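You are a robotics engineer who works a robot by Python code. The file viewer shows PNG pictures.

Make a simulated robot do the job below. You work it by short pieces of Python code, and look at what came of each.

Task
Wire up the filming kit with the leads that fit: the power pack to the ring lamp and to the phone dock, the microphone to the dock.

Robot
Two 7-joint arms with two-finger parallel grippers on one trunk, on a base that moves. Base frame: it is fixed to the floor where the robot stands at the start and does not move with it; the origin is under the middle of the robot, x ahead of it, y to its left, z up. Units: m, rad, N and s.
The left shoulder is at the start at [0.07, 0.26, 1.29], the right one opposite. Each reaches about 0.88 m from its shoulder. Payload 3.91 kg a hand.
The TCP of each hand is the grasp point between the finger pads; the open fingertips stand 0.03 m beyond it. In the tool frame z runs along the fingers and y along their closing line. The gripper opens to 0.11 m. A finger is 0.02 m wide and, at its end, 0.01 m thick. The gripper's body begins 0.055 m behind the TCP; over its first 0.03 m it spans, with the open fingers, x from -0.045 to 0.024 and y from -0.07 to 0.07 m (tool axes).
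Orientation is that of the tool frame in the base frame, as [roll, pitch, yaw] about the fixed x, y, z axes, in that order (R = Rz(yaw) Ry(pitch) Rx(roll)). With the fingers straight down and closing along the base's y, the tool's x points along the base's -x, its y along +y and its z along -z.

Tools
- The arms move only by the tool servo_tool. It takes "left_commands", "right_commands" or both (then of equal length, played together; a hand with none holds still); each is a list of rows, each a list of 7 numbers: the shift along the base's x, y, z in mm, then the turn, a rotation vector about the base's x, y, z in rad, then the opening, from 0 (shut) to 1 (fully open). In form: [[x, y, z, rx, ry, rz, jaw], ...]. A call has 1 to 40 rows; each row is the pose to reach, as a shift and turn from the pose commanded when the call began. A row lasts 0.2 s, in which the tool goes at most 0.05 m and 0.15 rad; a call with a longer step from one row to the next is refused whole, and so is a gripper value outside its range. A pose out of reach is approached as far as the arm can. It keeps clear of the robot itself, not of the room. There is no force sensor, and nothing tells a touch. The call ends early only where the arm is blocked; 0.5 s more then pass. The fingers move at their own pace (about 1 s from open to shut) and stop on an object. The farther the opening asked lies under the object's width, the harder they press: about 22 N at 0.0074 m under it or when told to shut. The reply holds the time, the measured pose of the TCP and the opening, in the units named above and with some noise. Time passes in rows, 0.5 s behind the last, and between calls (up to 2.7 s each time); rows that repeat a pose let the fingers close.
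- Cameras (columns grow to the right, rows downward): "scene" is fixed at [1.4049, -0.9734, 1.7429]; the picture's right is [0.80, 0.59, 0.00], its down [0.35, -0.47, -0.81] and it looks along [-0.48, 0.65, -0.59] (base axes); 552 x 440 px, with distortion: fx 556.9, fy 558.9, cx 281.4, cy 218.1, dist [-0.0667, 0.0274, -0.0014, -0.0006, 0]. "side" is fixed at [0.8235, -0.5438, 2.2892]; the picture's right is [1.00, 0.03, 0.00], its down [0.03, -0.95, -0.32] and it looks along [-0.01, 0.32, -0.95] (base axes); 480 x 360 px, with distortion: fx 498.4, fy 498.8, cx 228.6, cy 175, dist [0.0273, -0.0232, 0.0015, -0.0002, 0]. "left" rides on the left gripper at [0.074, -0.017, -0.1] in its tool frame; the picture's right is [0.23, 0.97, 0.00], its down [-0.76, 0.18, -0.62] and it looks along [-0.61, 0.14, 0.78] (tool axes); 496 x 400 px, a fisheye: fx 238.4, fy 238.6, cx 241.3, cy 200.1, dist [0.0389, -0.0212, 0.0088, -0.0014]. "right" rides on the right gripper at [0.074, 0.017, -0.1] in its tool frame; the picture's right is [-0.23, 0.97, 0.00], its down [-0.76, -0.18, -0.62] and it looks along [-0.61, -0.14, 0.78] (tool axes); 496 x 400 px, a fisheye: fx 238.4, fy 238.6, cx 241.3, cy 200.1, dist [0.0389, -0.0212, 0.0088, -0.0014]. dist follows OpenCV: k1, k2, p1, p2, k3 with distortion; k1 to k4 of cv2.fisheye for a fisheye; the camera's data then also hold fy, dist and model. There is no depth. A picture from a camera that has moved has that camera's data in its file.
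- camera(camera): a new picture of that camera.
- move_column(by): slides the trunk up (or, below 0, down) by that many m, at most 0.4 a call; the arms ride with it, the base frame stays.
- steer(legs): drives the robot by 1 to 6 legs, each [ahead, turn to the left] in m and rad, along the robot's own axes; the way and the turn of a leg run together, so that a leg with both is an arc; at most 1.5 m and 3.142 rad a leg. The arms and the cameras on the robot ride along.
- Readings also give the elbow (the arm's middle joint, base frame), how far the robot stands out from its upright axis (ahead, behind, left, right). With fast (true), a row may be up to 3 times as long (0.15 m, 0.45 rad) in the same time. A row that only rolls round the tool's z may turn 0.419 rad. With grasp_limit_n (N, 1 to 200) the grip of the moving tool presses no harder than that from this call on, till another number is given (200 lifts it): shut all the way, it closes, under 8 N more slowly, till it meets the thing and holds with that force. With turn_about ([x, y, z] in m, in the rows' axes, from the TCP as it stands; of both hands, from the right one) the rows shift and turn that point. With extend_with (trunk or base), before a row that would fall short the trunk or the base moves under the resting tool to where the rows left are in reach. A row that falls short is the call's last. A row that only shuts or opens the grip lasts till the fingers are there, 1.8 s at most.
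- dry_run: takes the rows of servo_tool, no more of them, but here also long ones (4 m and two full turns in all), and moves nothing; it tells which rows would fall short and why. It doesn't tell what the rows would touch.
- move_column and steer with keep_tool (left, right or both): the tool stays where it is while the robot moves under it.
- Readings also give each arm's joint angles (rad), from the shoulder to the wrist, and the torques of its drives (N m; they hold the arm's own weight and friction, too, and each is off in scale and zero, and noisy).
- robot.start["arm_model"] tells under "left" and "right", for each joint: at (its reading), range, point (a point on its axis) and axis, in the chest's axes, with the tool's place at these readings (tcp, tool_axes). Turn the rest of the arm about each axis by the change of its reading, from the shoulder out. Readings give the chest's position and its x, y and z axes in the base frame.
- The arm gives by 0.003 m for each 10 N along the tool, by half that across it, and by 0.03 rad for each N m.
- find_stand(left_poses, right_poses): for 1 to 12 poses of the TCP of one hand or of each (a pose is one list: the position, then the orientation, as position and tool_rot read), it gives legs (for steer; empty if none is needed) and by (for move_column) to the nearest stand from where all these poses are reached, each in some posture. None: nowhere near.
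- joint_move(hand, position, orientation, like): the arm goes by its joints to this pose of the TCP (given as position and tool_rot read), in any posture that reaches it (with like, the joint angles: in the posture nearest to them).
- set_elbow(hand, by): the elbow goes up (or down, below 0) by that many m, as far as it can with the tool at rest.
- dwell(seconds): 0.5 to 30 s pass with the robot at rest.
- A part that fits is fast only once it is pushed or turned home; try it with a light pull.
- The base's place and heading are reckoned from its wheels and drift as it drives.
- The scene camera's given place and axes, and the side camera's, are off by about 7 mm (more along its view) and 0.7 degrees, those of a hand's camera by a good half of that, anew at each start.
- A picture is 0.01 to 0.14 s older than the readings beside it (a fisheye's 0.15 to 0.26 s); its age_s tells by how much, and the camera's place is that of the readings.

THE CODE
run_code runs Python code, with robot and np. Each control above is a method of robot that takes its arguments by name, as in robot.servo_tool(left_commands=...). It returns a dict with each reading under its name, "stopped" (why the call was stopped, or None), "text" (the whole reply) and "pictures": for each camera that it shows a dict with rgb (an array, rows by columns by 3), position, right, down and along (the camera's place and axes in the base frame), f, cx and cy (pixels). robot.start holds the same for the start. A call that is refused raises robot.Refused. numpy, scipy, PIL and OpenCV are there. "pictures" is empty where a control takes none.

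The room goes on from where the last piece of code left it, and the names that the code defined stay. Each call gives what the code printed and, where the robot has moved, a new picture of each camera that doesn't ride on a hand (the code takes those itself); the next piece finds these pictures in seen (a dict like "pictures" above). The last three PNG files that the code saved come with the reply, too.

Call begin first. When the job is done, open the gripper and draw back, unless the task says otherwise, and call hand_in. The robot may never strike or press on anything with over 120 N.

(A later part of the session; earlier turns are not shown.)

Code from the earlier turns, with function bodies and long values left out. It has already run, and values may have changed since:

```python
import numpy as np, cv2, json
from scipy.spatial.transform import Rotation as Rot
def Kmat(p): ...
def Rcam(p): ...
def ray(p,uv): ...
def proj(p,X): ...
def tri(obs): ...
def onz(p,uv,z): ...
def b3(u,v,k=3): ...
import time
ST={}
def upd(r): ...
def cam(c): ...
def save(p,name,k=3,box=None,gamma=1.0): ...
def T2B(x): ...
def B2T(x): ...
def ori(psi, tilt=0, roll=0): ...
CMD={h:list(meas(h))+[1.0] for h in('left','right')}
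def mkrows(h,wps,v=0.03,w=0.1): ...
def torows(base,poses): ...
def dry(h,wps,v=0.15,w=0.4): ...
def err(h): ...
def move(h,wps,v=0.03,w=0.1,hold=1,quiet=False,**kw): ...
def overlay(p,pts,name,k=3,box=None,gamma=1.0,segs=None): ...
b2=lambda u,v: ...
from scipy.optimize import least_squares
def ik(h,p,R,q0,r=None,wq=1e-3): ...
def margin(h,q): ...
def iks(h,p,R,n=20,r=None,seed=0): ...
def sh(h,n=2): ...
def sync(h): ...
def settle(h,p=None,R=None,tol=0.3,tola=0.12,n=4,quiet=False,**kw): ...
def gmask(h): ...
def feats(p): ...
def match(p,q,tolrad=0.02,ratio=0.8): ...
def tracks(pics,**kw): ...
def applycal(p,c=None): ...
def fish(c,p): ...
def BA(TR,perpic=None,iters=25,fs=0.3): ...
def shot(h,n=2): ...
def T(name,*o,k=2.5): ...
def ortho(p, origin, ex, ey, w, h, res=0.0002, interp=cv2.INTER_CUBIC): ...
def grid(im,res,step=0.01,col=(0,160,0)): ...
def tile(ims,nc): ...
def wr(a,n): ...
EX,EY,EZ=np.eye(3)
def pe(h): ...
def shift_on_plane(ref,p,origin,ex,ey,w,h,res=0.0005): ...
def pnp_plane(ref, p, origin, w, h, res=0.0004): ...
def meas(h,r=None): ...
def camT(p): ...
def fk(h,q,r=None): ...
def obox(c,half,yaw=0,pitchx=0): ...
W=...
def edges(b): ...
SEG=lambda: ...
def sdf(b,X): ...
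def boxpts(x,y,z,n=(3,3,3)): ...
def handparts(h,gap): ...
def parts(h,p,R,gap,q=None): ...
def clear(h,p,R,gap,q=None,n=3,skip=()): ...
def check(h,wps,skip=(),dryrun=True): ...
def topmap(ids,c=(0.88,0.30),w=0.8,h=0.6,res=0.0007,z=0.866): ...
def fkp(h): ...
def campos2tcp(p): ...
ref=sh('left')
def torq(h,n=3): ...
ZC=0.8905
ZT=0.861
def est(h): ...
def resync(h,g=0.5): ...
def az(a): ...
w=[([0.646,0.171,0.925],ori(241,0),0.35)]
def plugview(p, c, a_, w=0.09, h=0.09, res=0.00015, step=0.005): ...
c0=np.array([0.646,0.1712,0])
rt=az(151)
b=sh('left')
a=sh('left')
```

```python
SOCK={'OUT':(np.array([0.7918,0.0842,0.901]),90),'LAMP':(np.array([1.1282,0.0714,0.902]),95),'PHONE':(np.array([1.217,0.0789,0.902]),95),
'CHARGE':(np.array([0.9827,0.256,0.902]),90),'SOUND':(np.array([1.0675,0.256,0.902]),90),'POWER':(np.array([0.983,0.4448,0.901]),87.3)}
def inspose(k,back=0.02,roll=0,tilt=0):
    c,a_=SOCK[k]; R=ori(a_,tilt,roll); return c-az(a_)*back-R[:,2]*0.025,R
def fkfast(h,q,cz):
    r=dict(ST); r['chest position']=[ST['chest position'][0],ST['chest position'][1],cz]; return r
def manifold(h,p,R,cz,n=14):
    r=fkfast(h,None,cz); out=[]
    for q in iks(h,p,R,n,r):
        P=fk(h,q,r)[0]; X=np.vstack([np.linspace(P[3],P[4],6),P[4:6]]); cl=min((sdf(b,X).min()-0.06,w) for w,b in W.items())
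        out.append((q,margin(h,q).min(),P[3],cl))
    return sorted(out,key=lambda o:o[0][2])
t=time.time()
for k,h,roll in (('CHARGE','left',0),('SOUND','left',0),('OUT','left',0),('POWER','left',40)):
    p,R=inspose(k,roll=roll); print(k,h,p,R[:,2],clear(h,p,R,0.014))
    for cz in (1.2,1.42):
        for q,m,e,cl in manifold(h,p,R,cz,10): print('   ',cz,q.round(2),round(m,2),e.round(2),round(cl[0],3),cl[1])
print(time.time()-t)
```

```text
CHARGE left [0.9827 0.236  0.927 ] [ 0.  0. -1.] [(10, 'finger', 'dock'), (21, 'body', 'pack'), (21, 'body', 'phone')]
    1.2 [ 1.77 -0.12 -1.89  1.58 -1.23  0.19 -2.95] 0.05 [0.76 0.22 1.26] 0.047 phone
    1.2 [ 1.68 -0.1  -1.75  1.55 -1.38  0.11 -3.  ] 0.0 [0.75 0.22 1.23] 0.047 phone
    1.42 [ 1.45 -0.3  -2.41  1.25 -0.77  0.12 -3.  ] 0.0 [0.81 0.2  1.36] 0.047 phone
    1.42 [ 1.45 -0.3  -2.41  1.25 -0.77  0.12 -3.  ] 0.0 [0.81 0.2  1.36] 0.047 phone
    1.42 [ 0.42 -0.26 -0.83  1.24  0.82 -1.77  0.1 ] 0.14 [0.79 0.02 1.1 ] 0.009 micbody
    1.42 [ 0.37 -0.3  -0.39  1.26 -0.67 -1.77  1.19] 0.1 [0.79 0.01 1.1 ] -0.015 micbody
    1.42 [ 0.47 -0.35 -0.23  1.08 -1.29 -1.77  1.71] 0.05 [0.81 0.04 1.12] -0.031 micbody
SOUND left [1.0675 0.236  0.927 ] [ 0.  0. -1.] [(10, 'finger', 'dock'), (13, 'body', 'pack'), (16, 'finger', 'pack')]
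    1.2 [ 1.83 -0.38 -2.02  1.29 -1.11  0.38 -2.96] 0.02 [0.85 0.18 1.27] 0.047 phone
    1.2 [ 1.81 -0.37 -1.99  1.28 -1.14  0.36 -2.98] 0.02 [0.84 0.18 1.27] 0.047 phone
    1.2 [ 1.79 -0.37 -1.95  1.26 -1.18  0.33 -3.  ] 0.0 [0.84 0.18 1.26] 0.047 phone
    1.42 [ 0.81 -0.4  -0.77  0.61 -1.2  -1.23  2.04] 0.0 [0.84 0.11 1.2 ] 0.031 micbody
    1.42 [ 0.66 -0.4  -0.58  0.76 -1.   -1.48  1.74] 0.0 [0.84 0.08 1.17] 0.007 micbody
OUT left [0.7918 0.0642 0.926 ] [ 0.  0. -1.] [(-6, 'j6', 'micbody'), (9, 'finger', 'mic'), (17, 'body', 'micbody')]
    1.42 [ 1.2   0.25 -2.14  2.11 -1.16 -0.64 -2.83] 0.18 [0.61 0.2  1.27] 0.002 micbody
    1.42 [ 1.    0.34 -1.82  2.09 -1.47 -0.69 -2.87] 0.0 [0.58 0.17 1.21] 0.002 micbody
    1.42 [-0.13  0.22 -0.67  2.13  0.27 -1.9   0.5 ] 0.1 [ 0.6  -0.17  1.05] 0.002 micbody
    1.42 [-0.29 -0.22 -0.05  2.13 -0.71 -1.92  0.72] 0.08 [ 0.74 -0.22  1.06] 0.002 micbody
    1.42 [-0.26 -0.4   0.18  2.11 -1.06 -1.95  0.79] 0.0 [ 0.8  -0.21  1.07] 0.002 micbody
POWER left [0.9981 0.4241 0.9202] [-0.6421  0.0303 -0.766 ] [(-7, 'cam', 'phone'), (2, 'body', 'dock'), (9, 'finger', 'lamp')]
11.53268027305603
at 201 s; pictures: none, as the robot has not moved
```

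```python
def fakebase(dv=0,dth=0,cz=1.29):
    r=dict(ST); x,y,th=ST['robot x, y, heading']; x+=dv*np.cos(th); y+=dv*np.sin(th); th+=np.radians(dth)
    r['chest position']=[x,y,cz]; r['chest axes']=[[np.cos(th),np.sin(th),0],[-np.sin(th),np.cos(th),0],[0,0,1]]; return r
def iknat(h,p,R,r,q0=None):
    q0=np.array([1.7,0.3,-2.1,1.7,-1.15,0.0,-2.5]) if q0 is None else q0
    def f(q):
        P,Rt,_=fk(h,q,r); return np.r_[P[-1]-p,0.3*Rot.from_matrix(Rt@R.T).as_rotvec(),2e-3*(q[2]+2.1),2e-3*(q[4]+1.15)]
    o=least_squares(f,q0,max_nfev=40); return o.x,np.linalg.norm(o.fun[:6])
for dv,dth,cz in ((0,0,1.29),(0.08,0,1.29),(0,-25,1.29),(-0.1,0,1.29),(-0.1,-25,1.29)):
    r=fakebase(dv,dth,cz); print('base',dv,dth,cz)
    for k,h,roll,tilt in (('CHARGE','left',0,0),('CHARGE','left',0,15),('SOUND','left',-20,0),('POWER','left',-40,0),('OUT','left',-30,0),('OUT','right',30,0),('LAMP','left',0,0),('LAMP','left',-30,0),('PHONE','left',0,0),('PHONE','right',0,0)):
        p,R=inspose(k,roll=roll,tilt=tilt); q,e=iknat(h,p,R,r); print('  ',k,h,roll,tilt,q.round(2),'m %.2f'%margin(h,q).min(),'e %.3f'%e, clear(h,p,R,0.014,n=2) if dv==0 and dth==0 else '')
```

```text
base 0 0 1.29
   CHARGE left 0 0 [ 1.63 -0.17 -2.04  1.48 -1.1   0.1  -3.  ] m 0.00 e 0.000 [(10, 'finger', 'dock'), (21, 'body', 'pack')]
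   CHARGE left 0 15 [ 1.65 -0.21 -2.08  1.66 -1.13 -0.21 -2.78] m 0.19 e 0.000 [(10, 'finger', 'dock'), (18, 'body', 'pack')]
   SOUND left -20 0 [ 1.48 -0.09 -1.88  1.46 -0.91 -0.06 -3.12] m -0.12 e 0.000 [(10, 'finger', 'dock'), (14, 'body', 'phone')]
   POWER left -40 0 [ 1.35  0.07 -1.75  0.74 -0.78  0.5  -3.88] m -0.88 e 0.000 [(9, 'finger', 'lamp'), (17, 'j6', 'ring')]
   OUT left -30 0 [ 1.21  0.84 -1.84  2.48 -0.8  -0.55 -3.35] m -0.35 e 0.000 [(9, 'finger', 'mic'), (17, 'body', 'micbody')]
   OUT right 30 0 [ 1.3  -0.08 -1.83  2.   -0.92 -0.52 -2.91] m 0.09 e 0.000 [(9, 'finger', 'mic'), (17, 'body', 'micbody')]
   LAMP left 0 0 [ 1.64 -0.65 -2.01  1.43 -1.1   0.12 -2.47] m -0.25 e 0.000 [(13, 'body', 'pack'), (13, 'finger', 'pack')]
   LAMP left -30 0 [ 1.33 -0.26 -1.86  1.85 -0.94 -0.58 -2.65] m 0.15 e 0.000 [(2, 'body', 'pack'), (13, 'finger', 'pack')]
   PHONE left 0 0 [ 1.54 -0.93 -2.12  0.81 -1.16  0.33 -2.75] m -0.52 e 0.000 [(13, 'body', 'pack'), (13, 'finger', 'pack')]
   PHONE right 0 0 [ 1.58  0.74 -2.14  2.49 -1.2  -0.43 -3.2 ] m -0.19 e 0.000 [(13, 'body', 'pack'), (13, 'finger', 'pack')]
base 0.08 0 1.29
   CHARGE left 0 0 [ 1.64 -0.18 -2.03  1.77 -1.09 -0.02 -2.72] m 0.22 e 0.000 
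   CHARGE left 0 15 [ 1.69 -0.31 -2.11  1.9  -1.16 -0.28 -2.47] m 0.09 e 0.000 
   SOUND left -20 0 [ 1.47 -0.1  -1.88  1.73 -0.95 -0.24 -2.9 ] m 0.10 e 0.000 
   POWER left -40 0 [ 1.33  0.28 -1.72  1.31 -0.7   0.19 -3.67] m -0.67 e 0.000 
   OUT left -30 0 [ 1.04  0.8  -1.85  2.67 -0.9  -0.84 -3.24] m -0.24 e 0.000 
   OUT right 30 0 [ 1.28 -0.23 -1.9   2.14 -1.02 -0.7  -2.62] m 0.17 e 0.000 
   LAMP left 0 0 [ 1.65 -0.75 -1.99  1.58 -1.1   0.05 -2.24] m -0.35 e 0.000 
   LAMP left -30 0 [ 1.33 -0.42 -1.93  1.97 -1.04 -0.71 -2.35] m -0.02 e 0.000 
   PHONE left 0 0 [ 1.6  -0.96 -2.06  1.06 -1.13  0.25 -2.49] m -0.56 e 0.000 
   PHONE right 0 0 [ 1.48  0.57 -2.27  2.74 -1.31 -0.71 -2.76] m -0.23 e 0.000 
base 0 -25 1.29
   CHARGE left 0 0 [ 1.64  0.37 -2.06  1.98 -1.11 -0.12 -2.65] m 0.35 e 0.000 
   CHARGE left 0 15 [ 1.67  0.21 -2.16  2.11 -1.21 -0.38 -2.35] m 0.26 e 0.000 
   SOUND left -20 0 [ 1.5   0.45 -1.9   1.94 -0.91 -0.32 -2.83] m 0.17 e 0.000 
   POWER left -40 0 [ 1.31  0.85 -1.74  1.5  -0.58  0.19 -3.61] m -0.61 e 0.000 
   OUT left -30 0 [ 1.13  0.53 -2.55  2.82 -1.72 -1.75 -1.63] m -0.31 e 0.000 
   OUT right 30 0 [ 1.26 -0.41 -1.82  1.67 -0.94 -0.28 -3.26] m -0.26 e 0.000 
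   LAMP left 0 0 [ 1.64 -0.26 -2.03  1.84 -1.1  -0.05 -2.07] m 0.15 e 0.000 
   LAMP left -30 0 [ 1.42 -0.   -1.97  2.18 -1.04 -0.82 -2.12] m 0.34 e 0.000 
   PHONE left 0 0 [ 1.63 -0.41 -2.03  1.43 -1.1   0.12 -2.28] m -0.01 e 0.000 
   PHONE right 0 0 [ 1.63  0.27 -2.07  2.1  -1.12 -0.18 -3.52] m -0.52 e 0.000 
base -0.1 0 1.29
   CHARGE left 0 0 [ 1.57 -0.26 -2.09  0.94 -1.14  0.3  -3.39] m -0.39 e 0.000 
   CHARGE left 0 15 [ 1.59 -0.2  -2.06  1.26 -1.1  -0.09 -3.17] m -0.16 e 0.000 
   SOUND left -20 0 [ 1.48 -0.19 -1.91  0.95 -0.92  0.21 -3.42] m -0.42 e 0.000 
   POWER left -40 0 [ 1.31 -0.16 -2.46  0.18 -0.    1.02 -3.18] m -0.17 e 0.040 
   OUT left -30 0 [ 1.34  0.8  -1.84  2.2  -0.77 -0.26 -3.46] m -0.46 e 0.000 
   OUT right 30 0 [ 1.35  0.   -1.8   1.75 -0.84 -0.28 -3.17] m -0.17 e 0.000 
   LAMP left 0 0 [ 1.6  -0.61 -2.06  1.12 -1.12  0.24 -2.79] m -0.21 e 0.000 
   LAMP left -30 0 [ 1.36 -0.16 -1.82  1.62 -0.84 -0.37 -2.94] m 0.06 e 0.000 
   PHONE left 0 0 [ 1.46 -1.01 -2.76  0.43 -0.82  0.9  -2.71] m -0.60 e 0.000 
   PHONE right 0 0 [ 1.64  0.73 -2.09  2.15 -1.14 -0.21 -3.5 ] m -0.50 e 0.000 
base -0.1 -25 1.29
   CHARGE left 0 0 [ 1.63  0.41 -2.06  1.64 -1.1   0.03 -3.  ] m 0.00 e 0.000 
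   CHARGE left 0 15 [ 1.64  0.36 -2.1   1.81 -1.15 -0.3  -2.78] m 0.22 e 0.000 
   SOUND left -20 0 [ 1.51  0.48 -1.89  1.62 -0.87 -0.09 -3.11] m -0.11 e 0.000 
   POWER left -40 0 [ 1.34  0.64 -1.72  0.91 -0.71  0.52 -3.83] m -0.83 e 0.000 
   OUT left -30 0 [ 1.18  1.41 -1.95  2.47 -0.51 -0.45 -3.6 ] m -0.59 e 0.000 
   OUT right 30 0 [ 1.32 -0.46 -1.81  1.3  -0.89 -0.01 -3.49] m -0.49 e 0.000 
   LAMP left 0 0 [ 1.63 -0.09 -2.04  1.67 -1.09  0.02 -2.38] m 0.31 e 0.000 
   LAMP left -30 0 [ 1.39  0.27 -1.86  2.03 -0.88 -0.63 -2.6 ] m 0.40 e 0.000 
   PHONE left 0 0 [ 1.61 -0.3  -2.06  1.23 -1.11  0.2  -2.56] m 0.10 e 0.000 
   PHONE right 0 0 [ 1.63  0.16 -2.05  1.7  -1.1   0.01 -3.77] m -0.77 e 0.000
at 201 s; pictures: none, as the robot has not moved
```

```python
cC=c0+rt*0.0225+az(241)*(-0.001)
move('left',[(cC+[0,0,0.925],ori(239.5,0),0.25)],v=0.01); resync('left')
move('left',[(cC+[0,0,ZC+0.0065],)],v=0.008); print(est('left'))
move('left',[(None,None,0.0)],hold=3); a=sh('left')
move('left',[(cC+[0,0,0.95],)],v=0.012); b=sh('left')
wr(tile([overlay(p,[],None,3,(120,40,370,260)) for p in (a,b)],2),'a.png')
```

```text
left at [0.6253 0.1825 0.9258] err mm [-1.6 -0.5  0.8] deg [-0.    0.11  0.01] gap 0.0272 q [1.567, 0.836, -2.051, 2.166, -1.166, -0.265, -0.77] t 202.1
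left at [0.6272 0.183  0.8965] err mm [ 0.4  0.  -0.5] deg [-0.    0.11  0.01] gap 0.0272 q [1.485, 0.817, -2.068, 2.087, -1.101, -0.319, -0.836] t 203.6
[0.6264 0.1835 0.8965]
left at [0.6271 0.1832 0.8964] err mm [ 0.3  0.2 -0.6] deg [-0.    0.11  0.01] gap 0.0069 q [1.484, 0.817, -2.068, 2.086, -1.101, -0.318, -0.836] t 204.9
left at [0.6254 0.1834 0.9491] err mm [-1.4  0.4 -0.9] deg [-0.    0.11  0.01] gap 0.0069 q [1.602, 0.845, -2.028, 2.192, -1.201, -0.23, -0.745] t 206.8
at 207 s; pictures: scene, side, a.png
```

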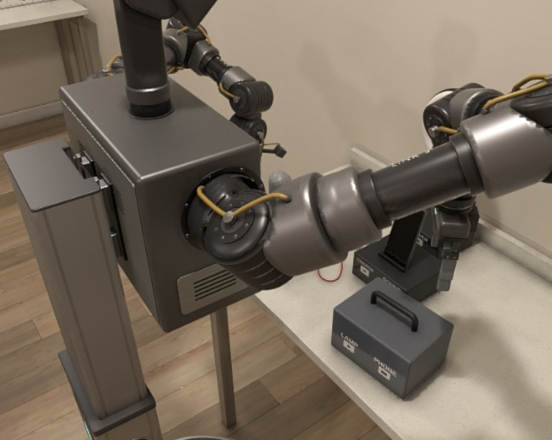

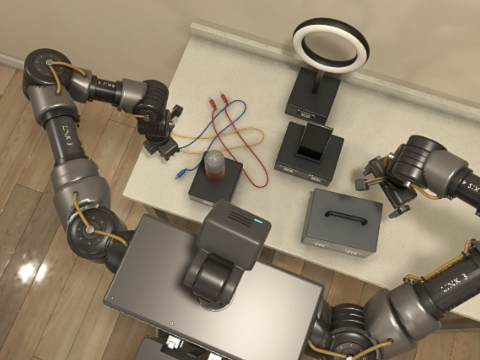

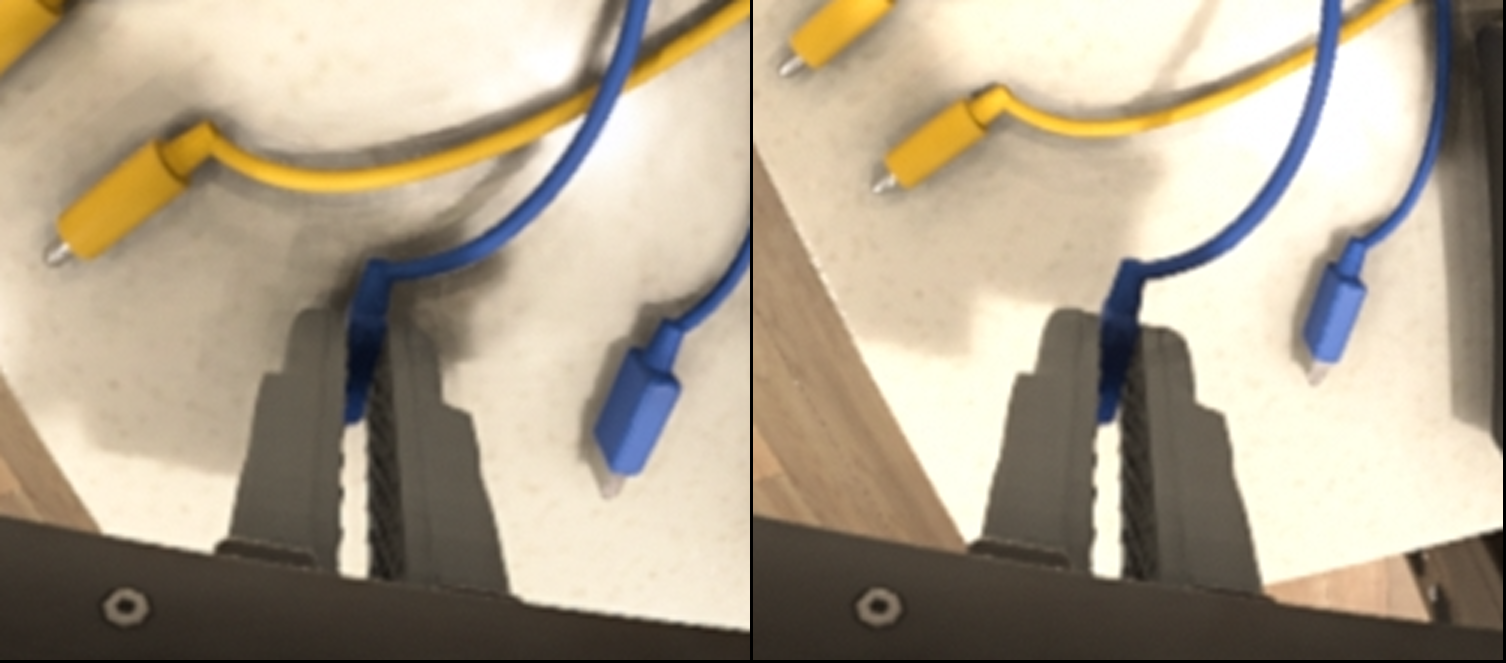

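```python
w=[([0.64,0.24,1.02],ori(235,0)),([0.68,0.34,1.09],ori(220,0))]; check('left',w); move('left',w,v=0.02); a=sh('left')
def fixed(c,n=2):
    ps=[robot.camera(camera=c)['pictures'][c] for i in range(n)]; return ps[-1]
def sideview(k=4,box=(130,40,400,270)): return overlay(fixed('side'),[],None,k,box)
def sceneview(k=3,box=(180,120,480,400)): return overlay(fixed('scene'),[],None,k,box)
save(a,'a.png',2.5,(0,0,496,300)); wr(sideview(),'b.png')
```

```text
check [(61, 'body', 'micbody'), (74, 'j6', 'micbody'), (77, 'finger', 'table'), (90, 'finger', 'mic')] ikerr 0.0000 q_end [ 1.88  0.57 -1.95  1.67 -1.34  0.24 -1.31]
   dry: every row is in reach
left at [0.6785 0.3387 1.0884] err mm [-1.5 -1.3 -1.6] deg [-0.07 -0.06  0.15] gap 0.0069 q [1.951, 0.543, -2.086, 1.684, -1.225, 0.288, -1.278] t 210.4
at 211 s; pictures: scene, side, a.png, b.png
```

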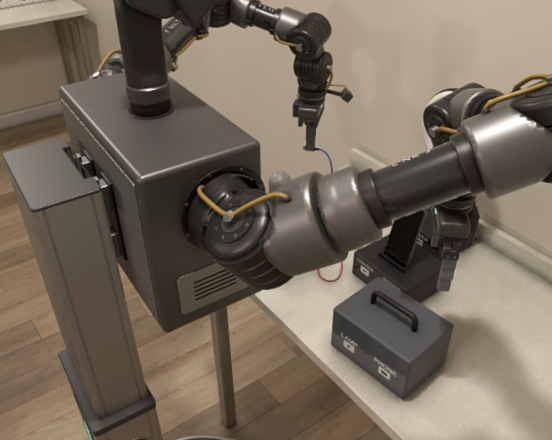

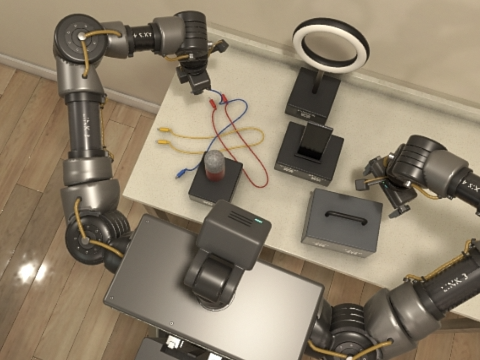

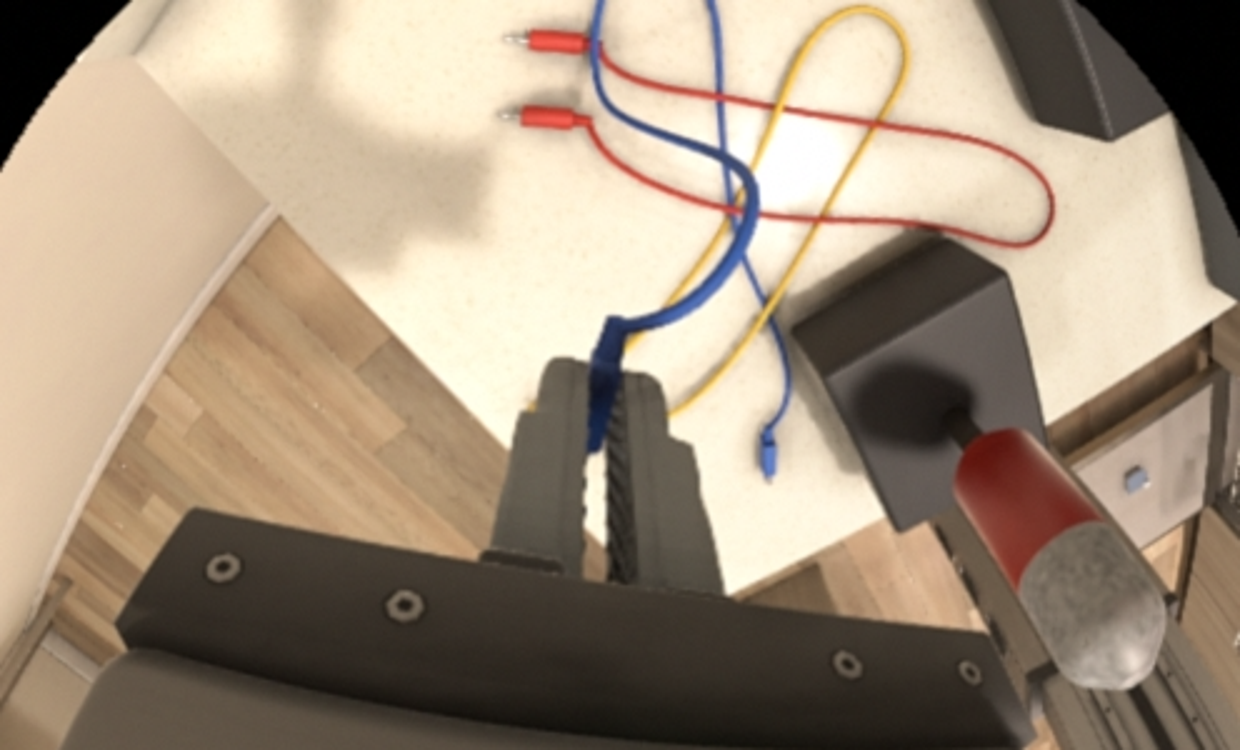

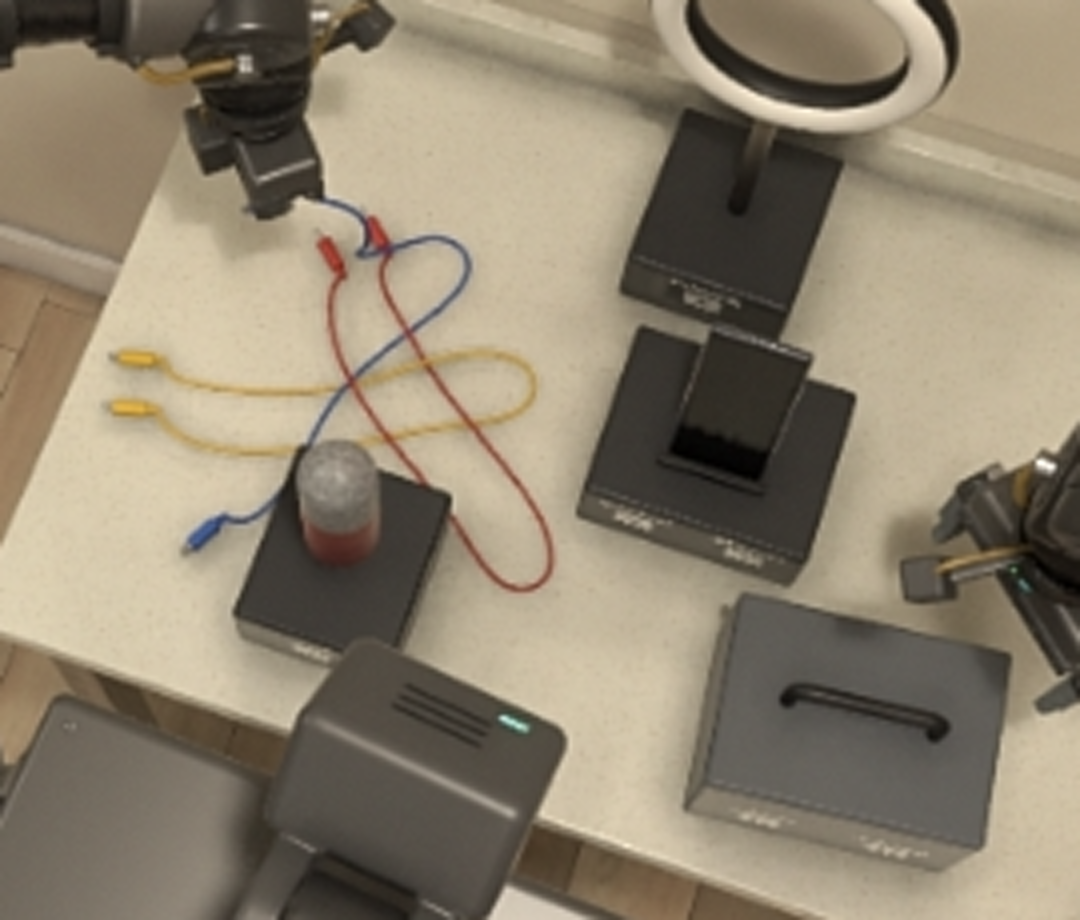

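```python
Rp=ori(190,0,-40); pk=np.array([0.60,0.505,0.8935])
w=[([0.72,0.47,1.06],ori(200,0,-20)),([0.72,0.52,0.98],ori(195,0,-35)),([0.62,0.52,0.93],Rp),(pk+[0,0,0.01],Rp)]
check('left',w,skip=[('finger','table')])
```

```text
check [(40, 'body', 'table'), (53, 'cam', 'ring'), (62, 'finger', 'upstand'), (89, 'body', 'wall')] ikerr 0.0000 q_end [ 1.58  0.45 -2.49  1.26 -0.4  -0.39 -2.01]
   dry: every row is in reach
at 211 s; pictures: scene, side
```

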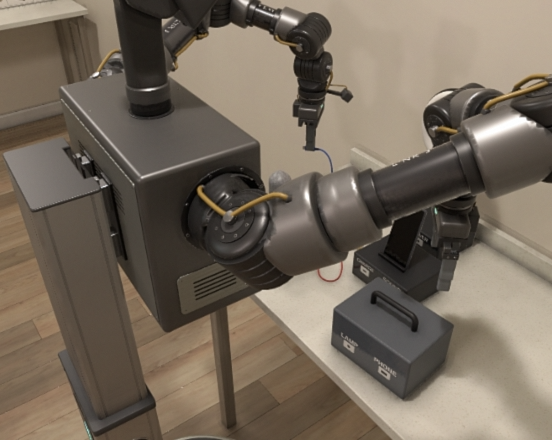

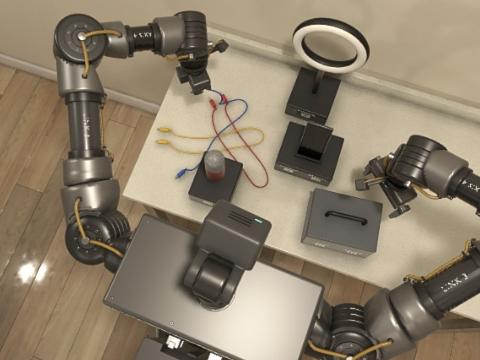

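```python
move('left',w,v=0.02); a=sh('left'); print(est('left'))
save(a,'a.png',2.5,(0,0,496,300)); wr(sideview(3),'b.png')
```

```text
left at [0.6013 0.5054 0.9039] err mm [1.3 0.4 0.4] deg [0.14 0.02 0.01] gap 0.0069 q [1.45, 0.565, -2.142, 1.244, -0.513, -0.478, -2.253] t 215.5
[0.6004 0.5055 0.9036]
at 216 s; pictures: scene, side, a.png, b.png
```

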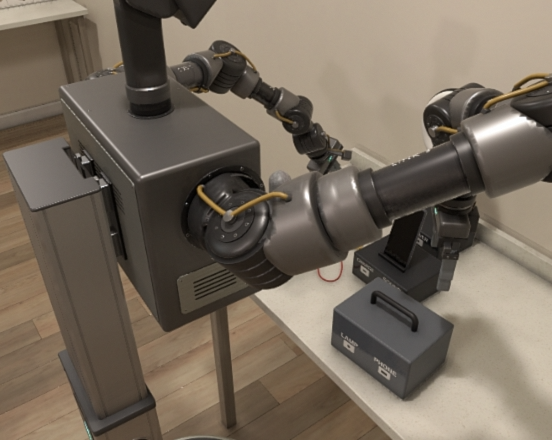

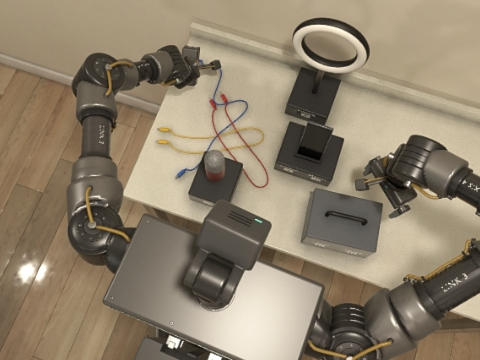

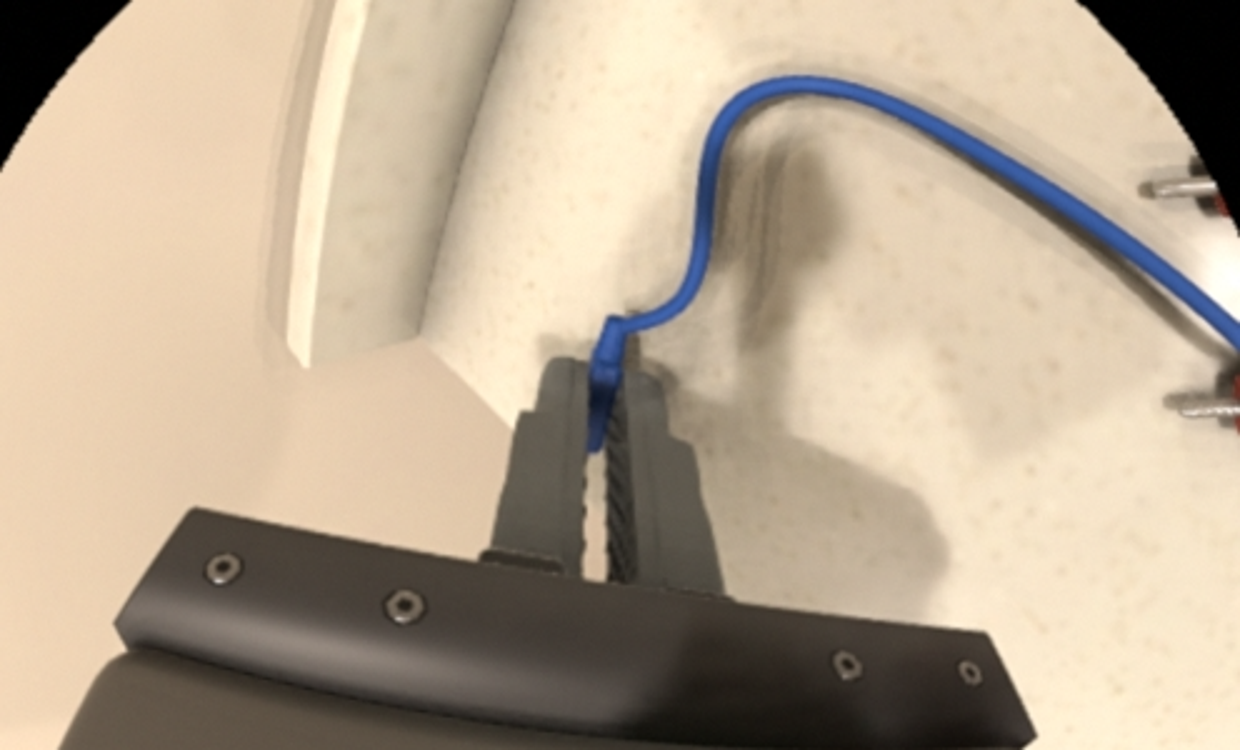

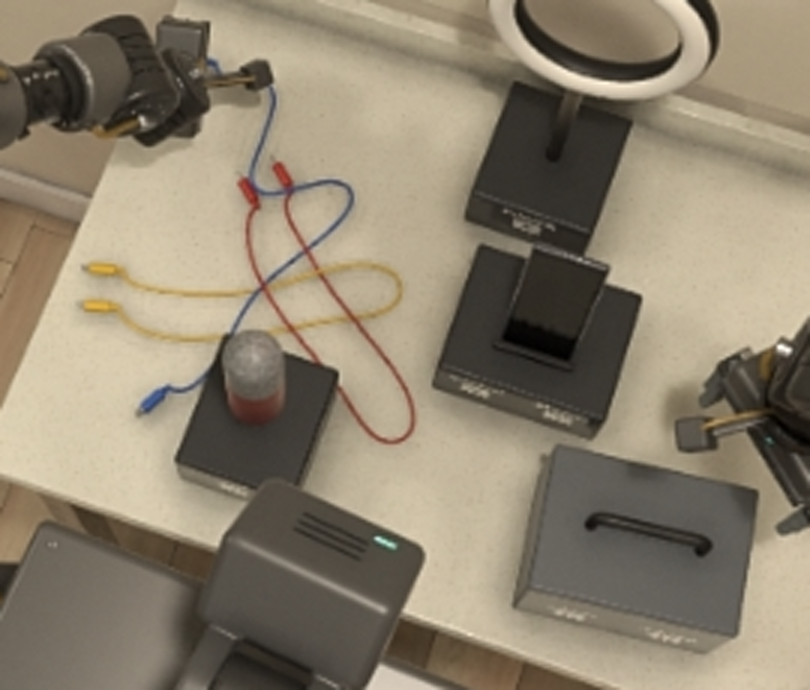

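```python
move('left',[(pk+[0,0,0.0005],)],v=0.004)
bk=az(280)
move('left',[(pk+[0,0,0.002],None,0.11)],hold=3); a=sh('left')
move('left',[(pk+bk*0.012+[0,0,0.002],),(pk+bk*0.025+[0,0,0.006],)],v=0.003); b=sh('left')
move('left',[(pk+bk*0.03+[0,0,0.04],None,0.3)],v=0.012); c=sh('left')
wr(tile([overlay(p,[],None,3,(140,20,330,230)) for p in (a,b,c)],3),'a.png')
```

```text
left at [0.6003 0.5066 0.893 ] err mm [ 0.3  1.6 -1. ] deg [0.07 0.07 0.07] gap 0.0069 q [1.429, 0.555, -2.145, 1.218, -0.494, -0.475, -2.26] t 216.8
left at [0.6002 0.5053 0.894 ] err mm [ 0.2  0.3 -1.5] deg [ 0.09 -0.04  0.07] gap 0.0119 q [1.433, 0.557, -2.145, 1.223, -0.497, -0.475, -2.258] t 217.7
left at [0.6042 0.4801 0.899 ] err mm [-0.2 -0.3 -0.5] deg [0.2  0.03 0.12] gap 0.0119 q [1.452, 0.602, -2.145, 1.36, -0.522, -0.56, -2.222] t 220.4
left at [0.6042 0.475  0.9333] err mm [-1.  -0.4 -0.2] deg [0.08 0.01 0.01] gap 0.0329 q [1.518, 0.641, -2.122, 1.452, -0.606, -0.578, -2.187] t 222.1
at 223 s; pictures: scene, side, a.png
```

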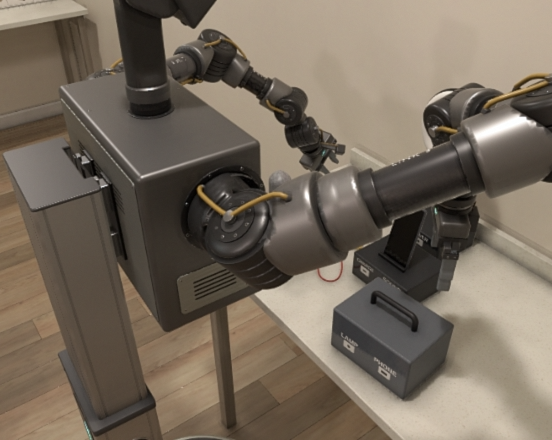

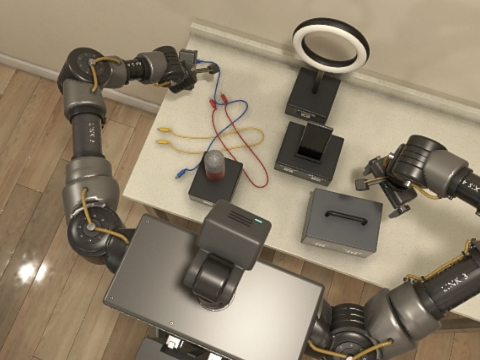

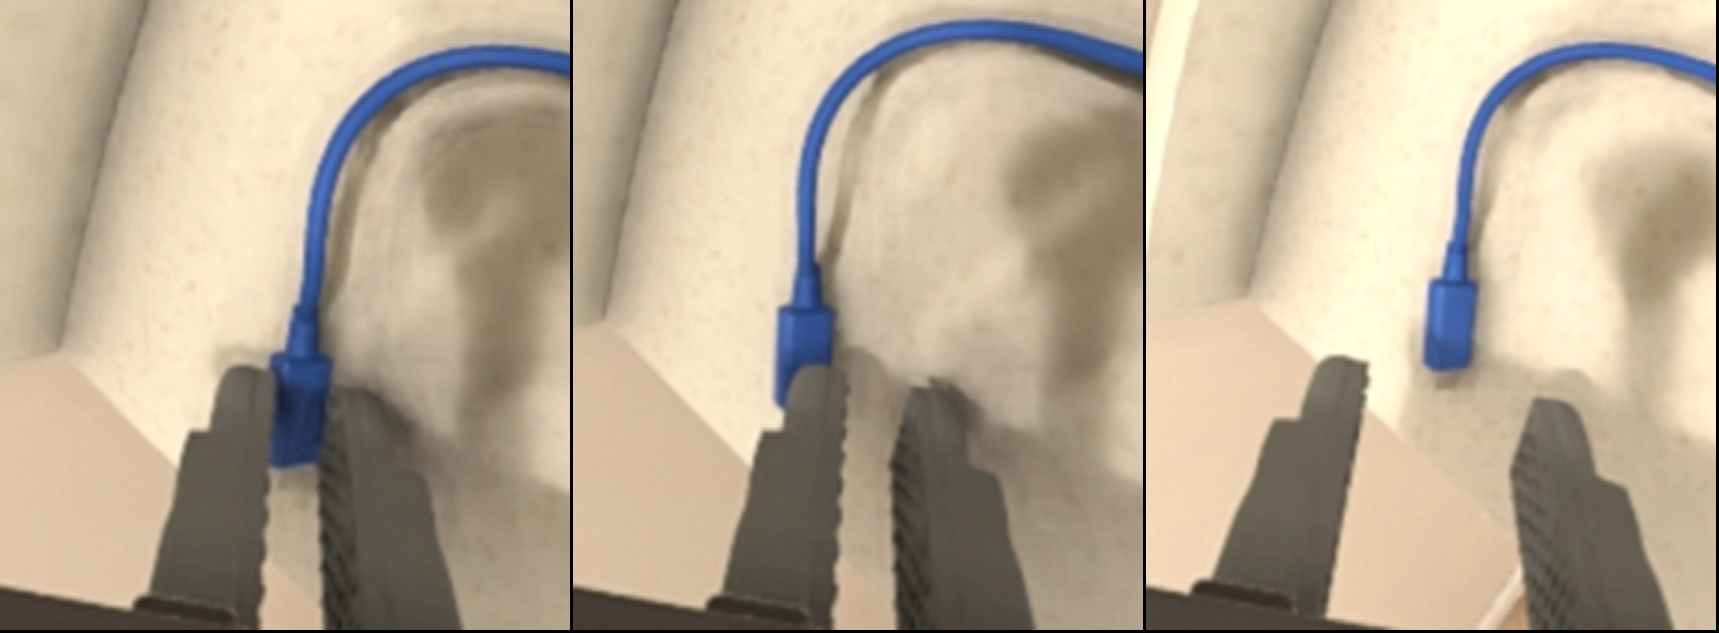

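```python
w=[([0.60,0.47,0.96],ori(220,0,-10)),([0.60,0.45,0.95],ori(265,0,0))]; check('left',w); move('left',w); a=sh('left')
w=[([0.62,0.46,0.95],ori(360,0,0)),([0.63,0.51,0.93],ori(450,15,0))]; check('left',w); move('left',w); b=sh('left')
wr(tile([grid(ortho(p,[0.62,0.52,ZT+0.005],EX,EY,0.14,0.12,0.00025),0.00025) for p in (c,a,b)],3),'a.png')
```

```text
check [(38, 'finger', 'table'), (79, 'cam', 'wall'), (83, 'body', 'table'), (99, 'finger', 'upstand')] ikerr 0.0000 q_end [ 1.47  0.39 -1.79  0.66 -1.33  0.14 -1.3 ]
   dry: every row is in reach
left at [0.5982 0.4499 0.9501] err mm [-1.8 -0.1  0.1] deg [ 0.17 -0.05 -0.28] gap 0.0329 q [1.504, 0.401, -1.911, 0.74, -1.271, 0.225, -1.22] t 226.6
check [(37, 'finger', 'table'), (81, 'body', 'wall'), (83, 'cam', 'wall'), (83, 'finger', 'upstand')] ikerr 0.0000 q_end [ 1.26  0.36 -1.12  0.57 -1.2  -0.47  1.62]
   dry: left hand would fall short: row 9 (row 9: joint 3 at its end (1 is at the shoulder); short by 0.011 m and 3.962 rad; another posture of the arm reaches the last pose; with extend_with the robot looks for a place from which the rows are in reach)
left at [0.6306 0.5103 0.9296] err mm [ 0.6  0.3 -0.4] deg [-0.22  0.09 -0.12] gap 0.0329 q [1.335, 0.365, -1.426, 0.602, -1.166, -0.236, 1.782] t 234.6
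at 235 s; pictures: scene, side, a.png
```

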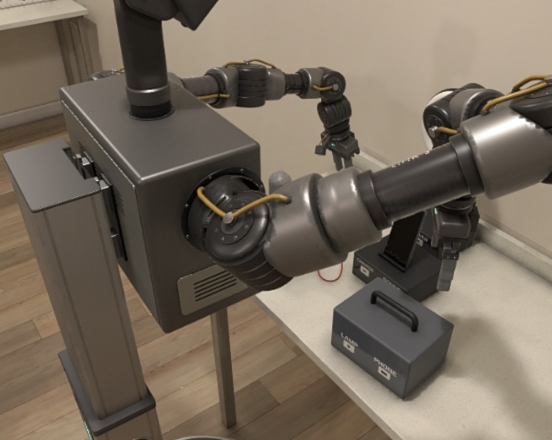

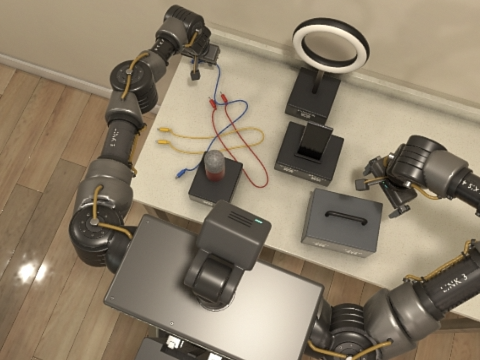

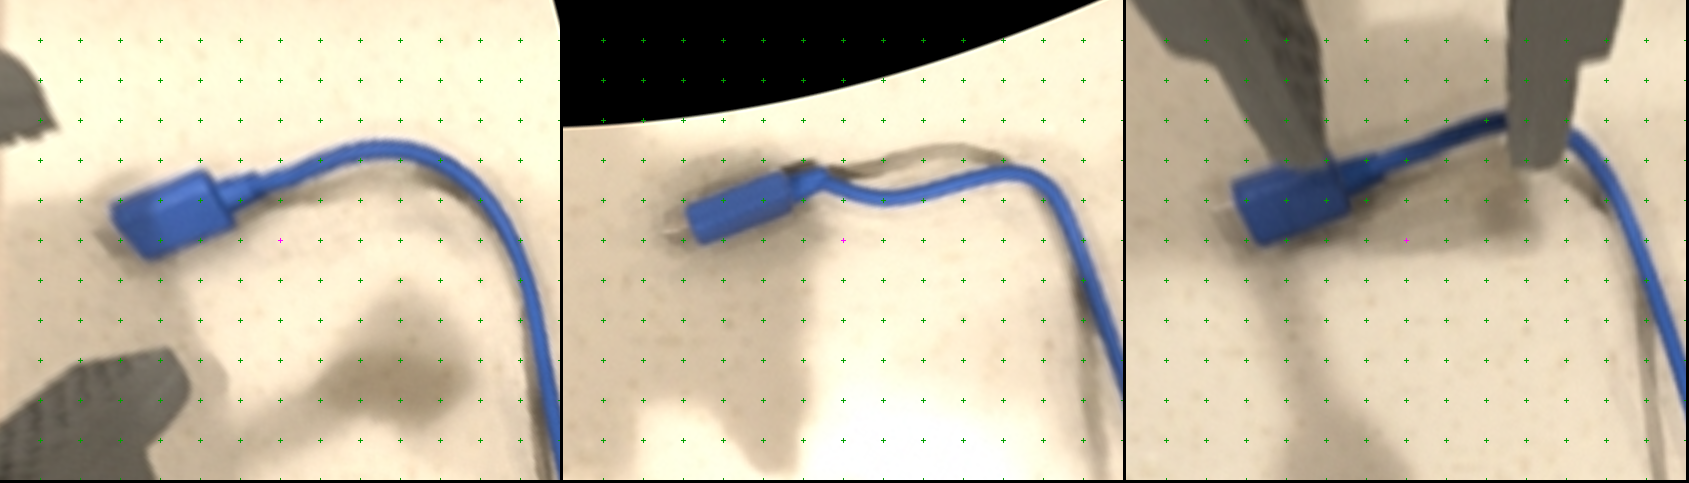

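```python
w=[([0.68,0.45,1.02],ori(420,5)),([0.78,0.40,1.08],ori(380,0))]; check('left',w); move('left',w); a=sh('left')
wr(tile(topmap([a],(0.8,0.38),0.44,0.40,0.0005),1),'a.png')
```

```text
check [(55, 'finger', 'table'), (81, 'j6', 'ring'), (92, 'body', 'ring'), (94, 'finger', 'upstand')] ikerr 0.0000 q_end [ 1.73  0.26 -1.79  1.2  -1.47  0.21  1.34]
   dry: every row is in reach
left at [0.7798 0.4    1.0792] err mm [-0.2  0.  -0.8] deg [-0.36  0.05  0.01] gap 0.0329 q [1.838, 0.232, -2.03, 1.262, -1.272, 0.368, 1.429] t 238.6
at 239 s; pictures: scene, side, a.png
```

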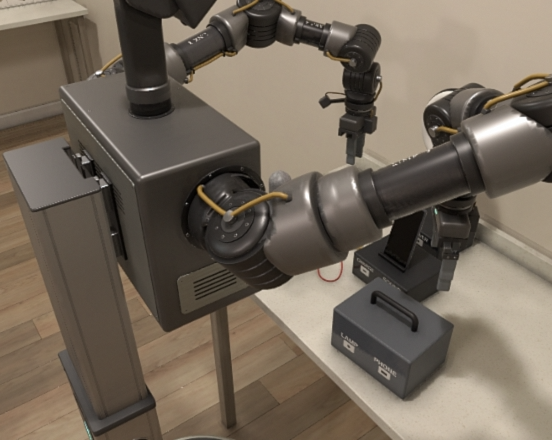

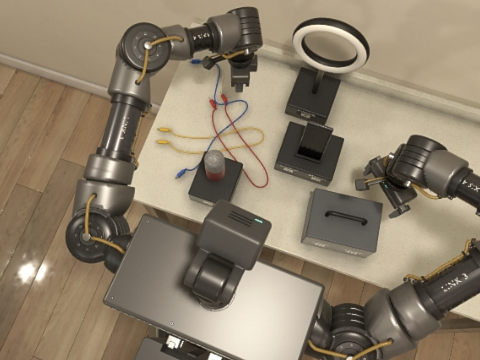

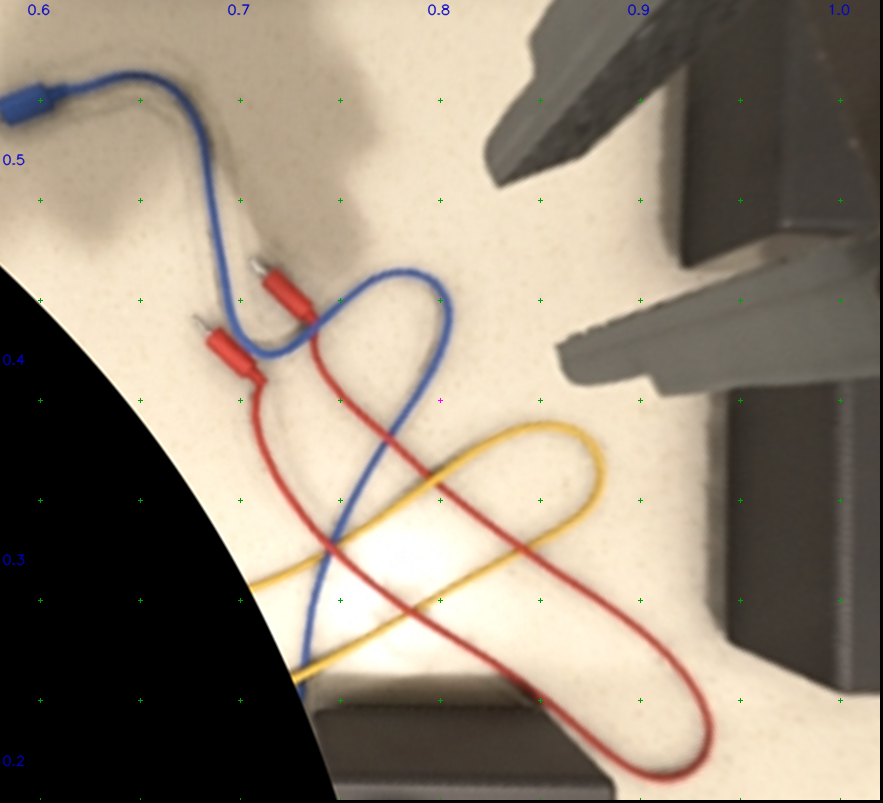

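```python
g=np.array([0.762,0.4365,0]); Rg=ori(398,0)
w=[(g+[0,0,0.94],Rg,0.18)]; check('left',w); move('left',w); resync('left'); a=sh('left')
wr(plugview(a,g+[0,0,ZT+0.003],38,0.1,0.1,0.0002),'a.png')
w2=[(g+[0,0,ZC+0.001],),(g+[0,0,0.95],),([0.79,0.48,0.95],ori(398,20)),([0.805,0.485,0.895],ori(398,20))]; check('left',w2,skip=[('finger','table')])
```

```text
check [(49, 'finger', 'table'), (71, 'j5', 'ring'), (75, 'j6', 'ring'), (84, 'fore', 'ring')] ikerr 0.0000 q_end [ 1.56  0.14 -2.11  0.88 -1.13  0.32  1.53]
   dry: every row is in reach
left at [0.7639 0.436  0.9383] err mm [ 1.9 -0.5 -1.7] deg [-0.   -0.15  0.12] gap 0.0201 q [1.541, 0.145, -2.077, 0.866, -1.147, 0.3, 1.517] t 240.8
check [(63, 'body', 'lamp'), (69, 'j5', 'ring'), (74, 'j6', 'ring'), (77, 'body', 'table')] ikerr 0.0000 q_end [ 1.4   0.19 -1.98  0.79 -0.78  0.23  1.47]
   dry: every row is in reach
at 241 s; pictures: scene, side, a.png
```

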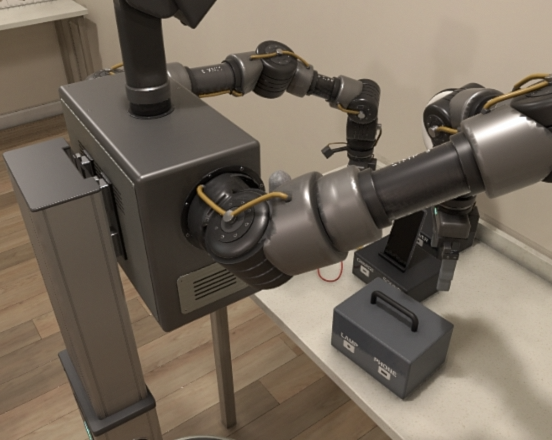

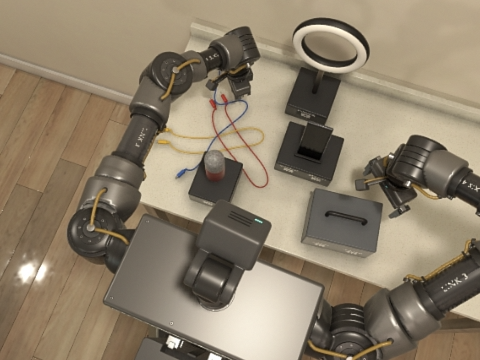

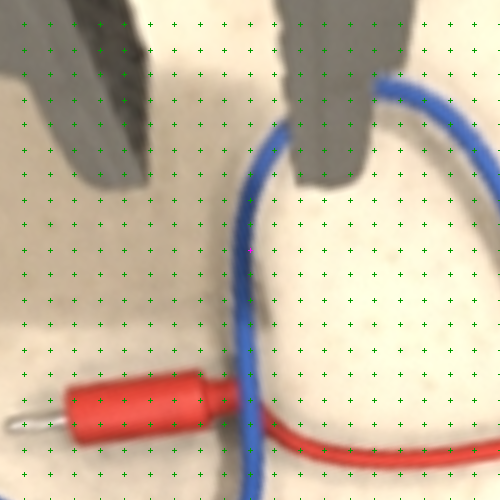

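```python
move('left',[(g+[0,0,ZC+0.0012],)],v=0.012)
move('left',[(None,None,0.0)],hold=2)
move('left',[(g+[0,0,0.965],),([0.80,0.48,0.965],ori(398,20))],v=0.015); a=sh('left')
move('left',[([0.812,0.487,0.897],ori(398,20))],v=0.015)
move('left',[(None,None,0.18)],hold=2)
move('left',[([0.79,0.46,0.97],ori(398,10)),([0.78,0.42,1.05],ori(380,0),0.3)]); b=sh('left')
wr(tile(topmap([b],(0.76,0.42),0.44,0.36,0.0006),1),'a.png')
```

```text
left at [0.7616 0.4367 0.892 ] err mm [-0.4  0.2  0.3] deg [-0.   -0.15  0.12] gap 0.0201 q [1.443, 0.091, -2.14, 0.726, -1.066, 0.33, 1.482] t 242.4
left at [0.7617 0.4368 0.8916] err mm [-0.3  0.3 -0.1] deg [-0.   -0.15  0.12] gap 0.0032 q [1.442, 0.089, -2.142, 0.723, -1.066, 0.332, 1.48] t 243.6
left at [0.7984 0.4819 0.9646] err mm [-1.6  1.9 -0.4] deg [-0.07 -0.05  0.09] gap 0.0032 q [1.511, 0.276, -1.901, 0.977, -0.899, 0.175, 1.511] t 245.9
left at [0.8103 0.4882 0.898 ] err mm [-1.7  1.2  1. ] deg [-0.14  0.04  0.09] gap 0.0032 q [1.382, 0.162, -1.941, 0.73, -0.815, 0.229, 1.426] t 247.9
left at [0.8101 0.4882 0.8979] err mm [-1.9  1.2  0.9] deg [-0.14  0.04  0.09] gap 0.0199 q [1.382, 0.162, -1.941, 0.728, -0.815, 0.229, 1.426] t 249.1
left at [0.7785 0.4209 1.0499] err mm [-1.5  0.9 -0.1] deg [ 0.17  0.12 -0.1 ] gap 0.0329 q [1.761, 0.192, -2.059, 1.121, -1.239, 0.358, 1.349] t 251.1
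at 252 s; pictures: scene, side, a.png
```

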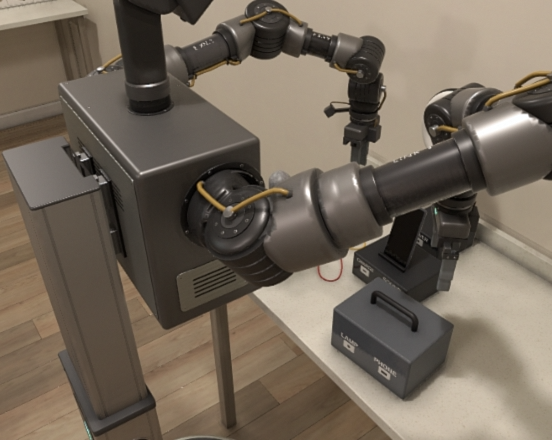

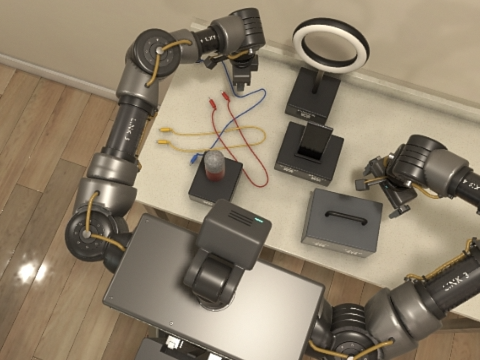

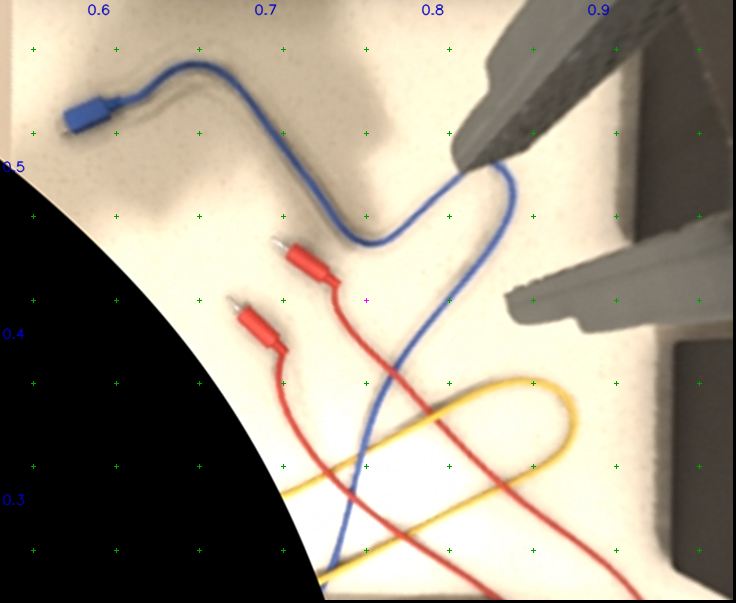

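```python
g=np.array([0.885,0.277,0]); Rg=ori(143,0)
w=[([0.79,0.36,1.05],ori(290,0)),([0.82,0.33,1.0],ori(200,0)),(g+[0,0,0.95],Rg,0.18)]; check('left',w,dryrun=False); 
print(dry('left',w[:1]))
move('left',w[:1]); print(dry('left',w[1:])); move('left',w[1:]); resync('left'); a=sh('left')
wr(plugview(a,g+[0,0,ZT+0.003],143,0.16,0.2,0.0003,0.01),'a.png')
w2=[(g+[0,0,ZC+0.001],),([0.93,0.22,0.90],),([0.99,0.14,0.92],ori(130,0))]; check('left',w2,skip=[('finger','table')])
```

```text
check [(34, 'cam', 'phone'), (36, 'finger', 'dock'), (41, 'finger', 'mic'), (44, 'body', 'phone')] ikerr 0.0000 q_end [ 1.88 -0.12 -2.55  1.66 -0.54  0.22 -1.98]
every row is in reach
left at [0.7889 0.3604 1.0512] err mm [-1.1  0.4  1.2] deg [ 0.23  0.05 -0.07] gap 0.0329 q [1.895, 0.237, -2.203, 1.522, -1.031, 0.335, 0.11] t 255.2
every row is in reach
left at [0.8849 0.2775 0.95  ] err mm [-0.1  0.5 -0. ] deg [ 0.19  0.   -0.2 ] gap 0.0199 q [1.738, 0.016, -2.262, 1.628, -0.876, 0.129, -2.133] t 260.8
check [(3, 'finger', 'dock'), (15, 'body', 'mic'), (15, 'body', 'pack'), (16, 'body', 'dock')] ikerr 0.0000 q_end [ 1.65 -0.29 -2.18  1.75 -0.93 -0.03 -1.96]
   dry: every row is in reach
at 261 s; pictures: scene, side, a.png
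```

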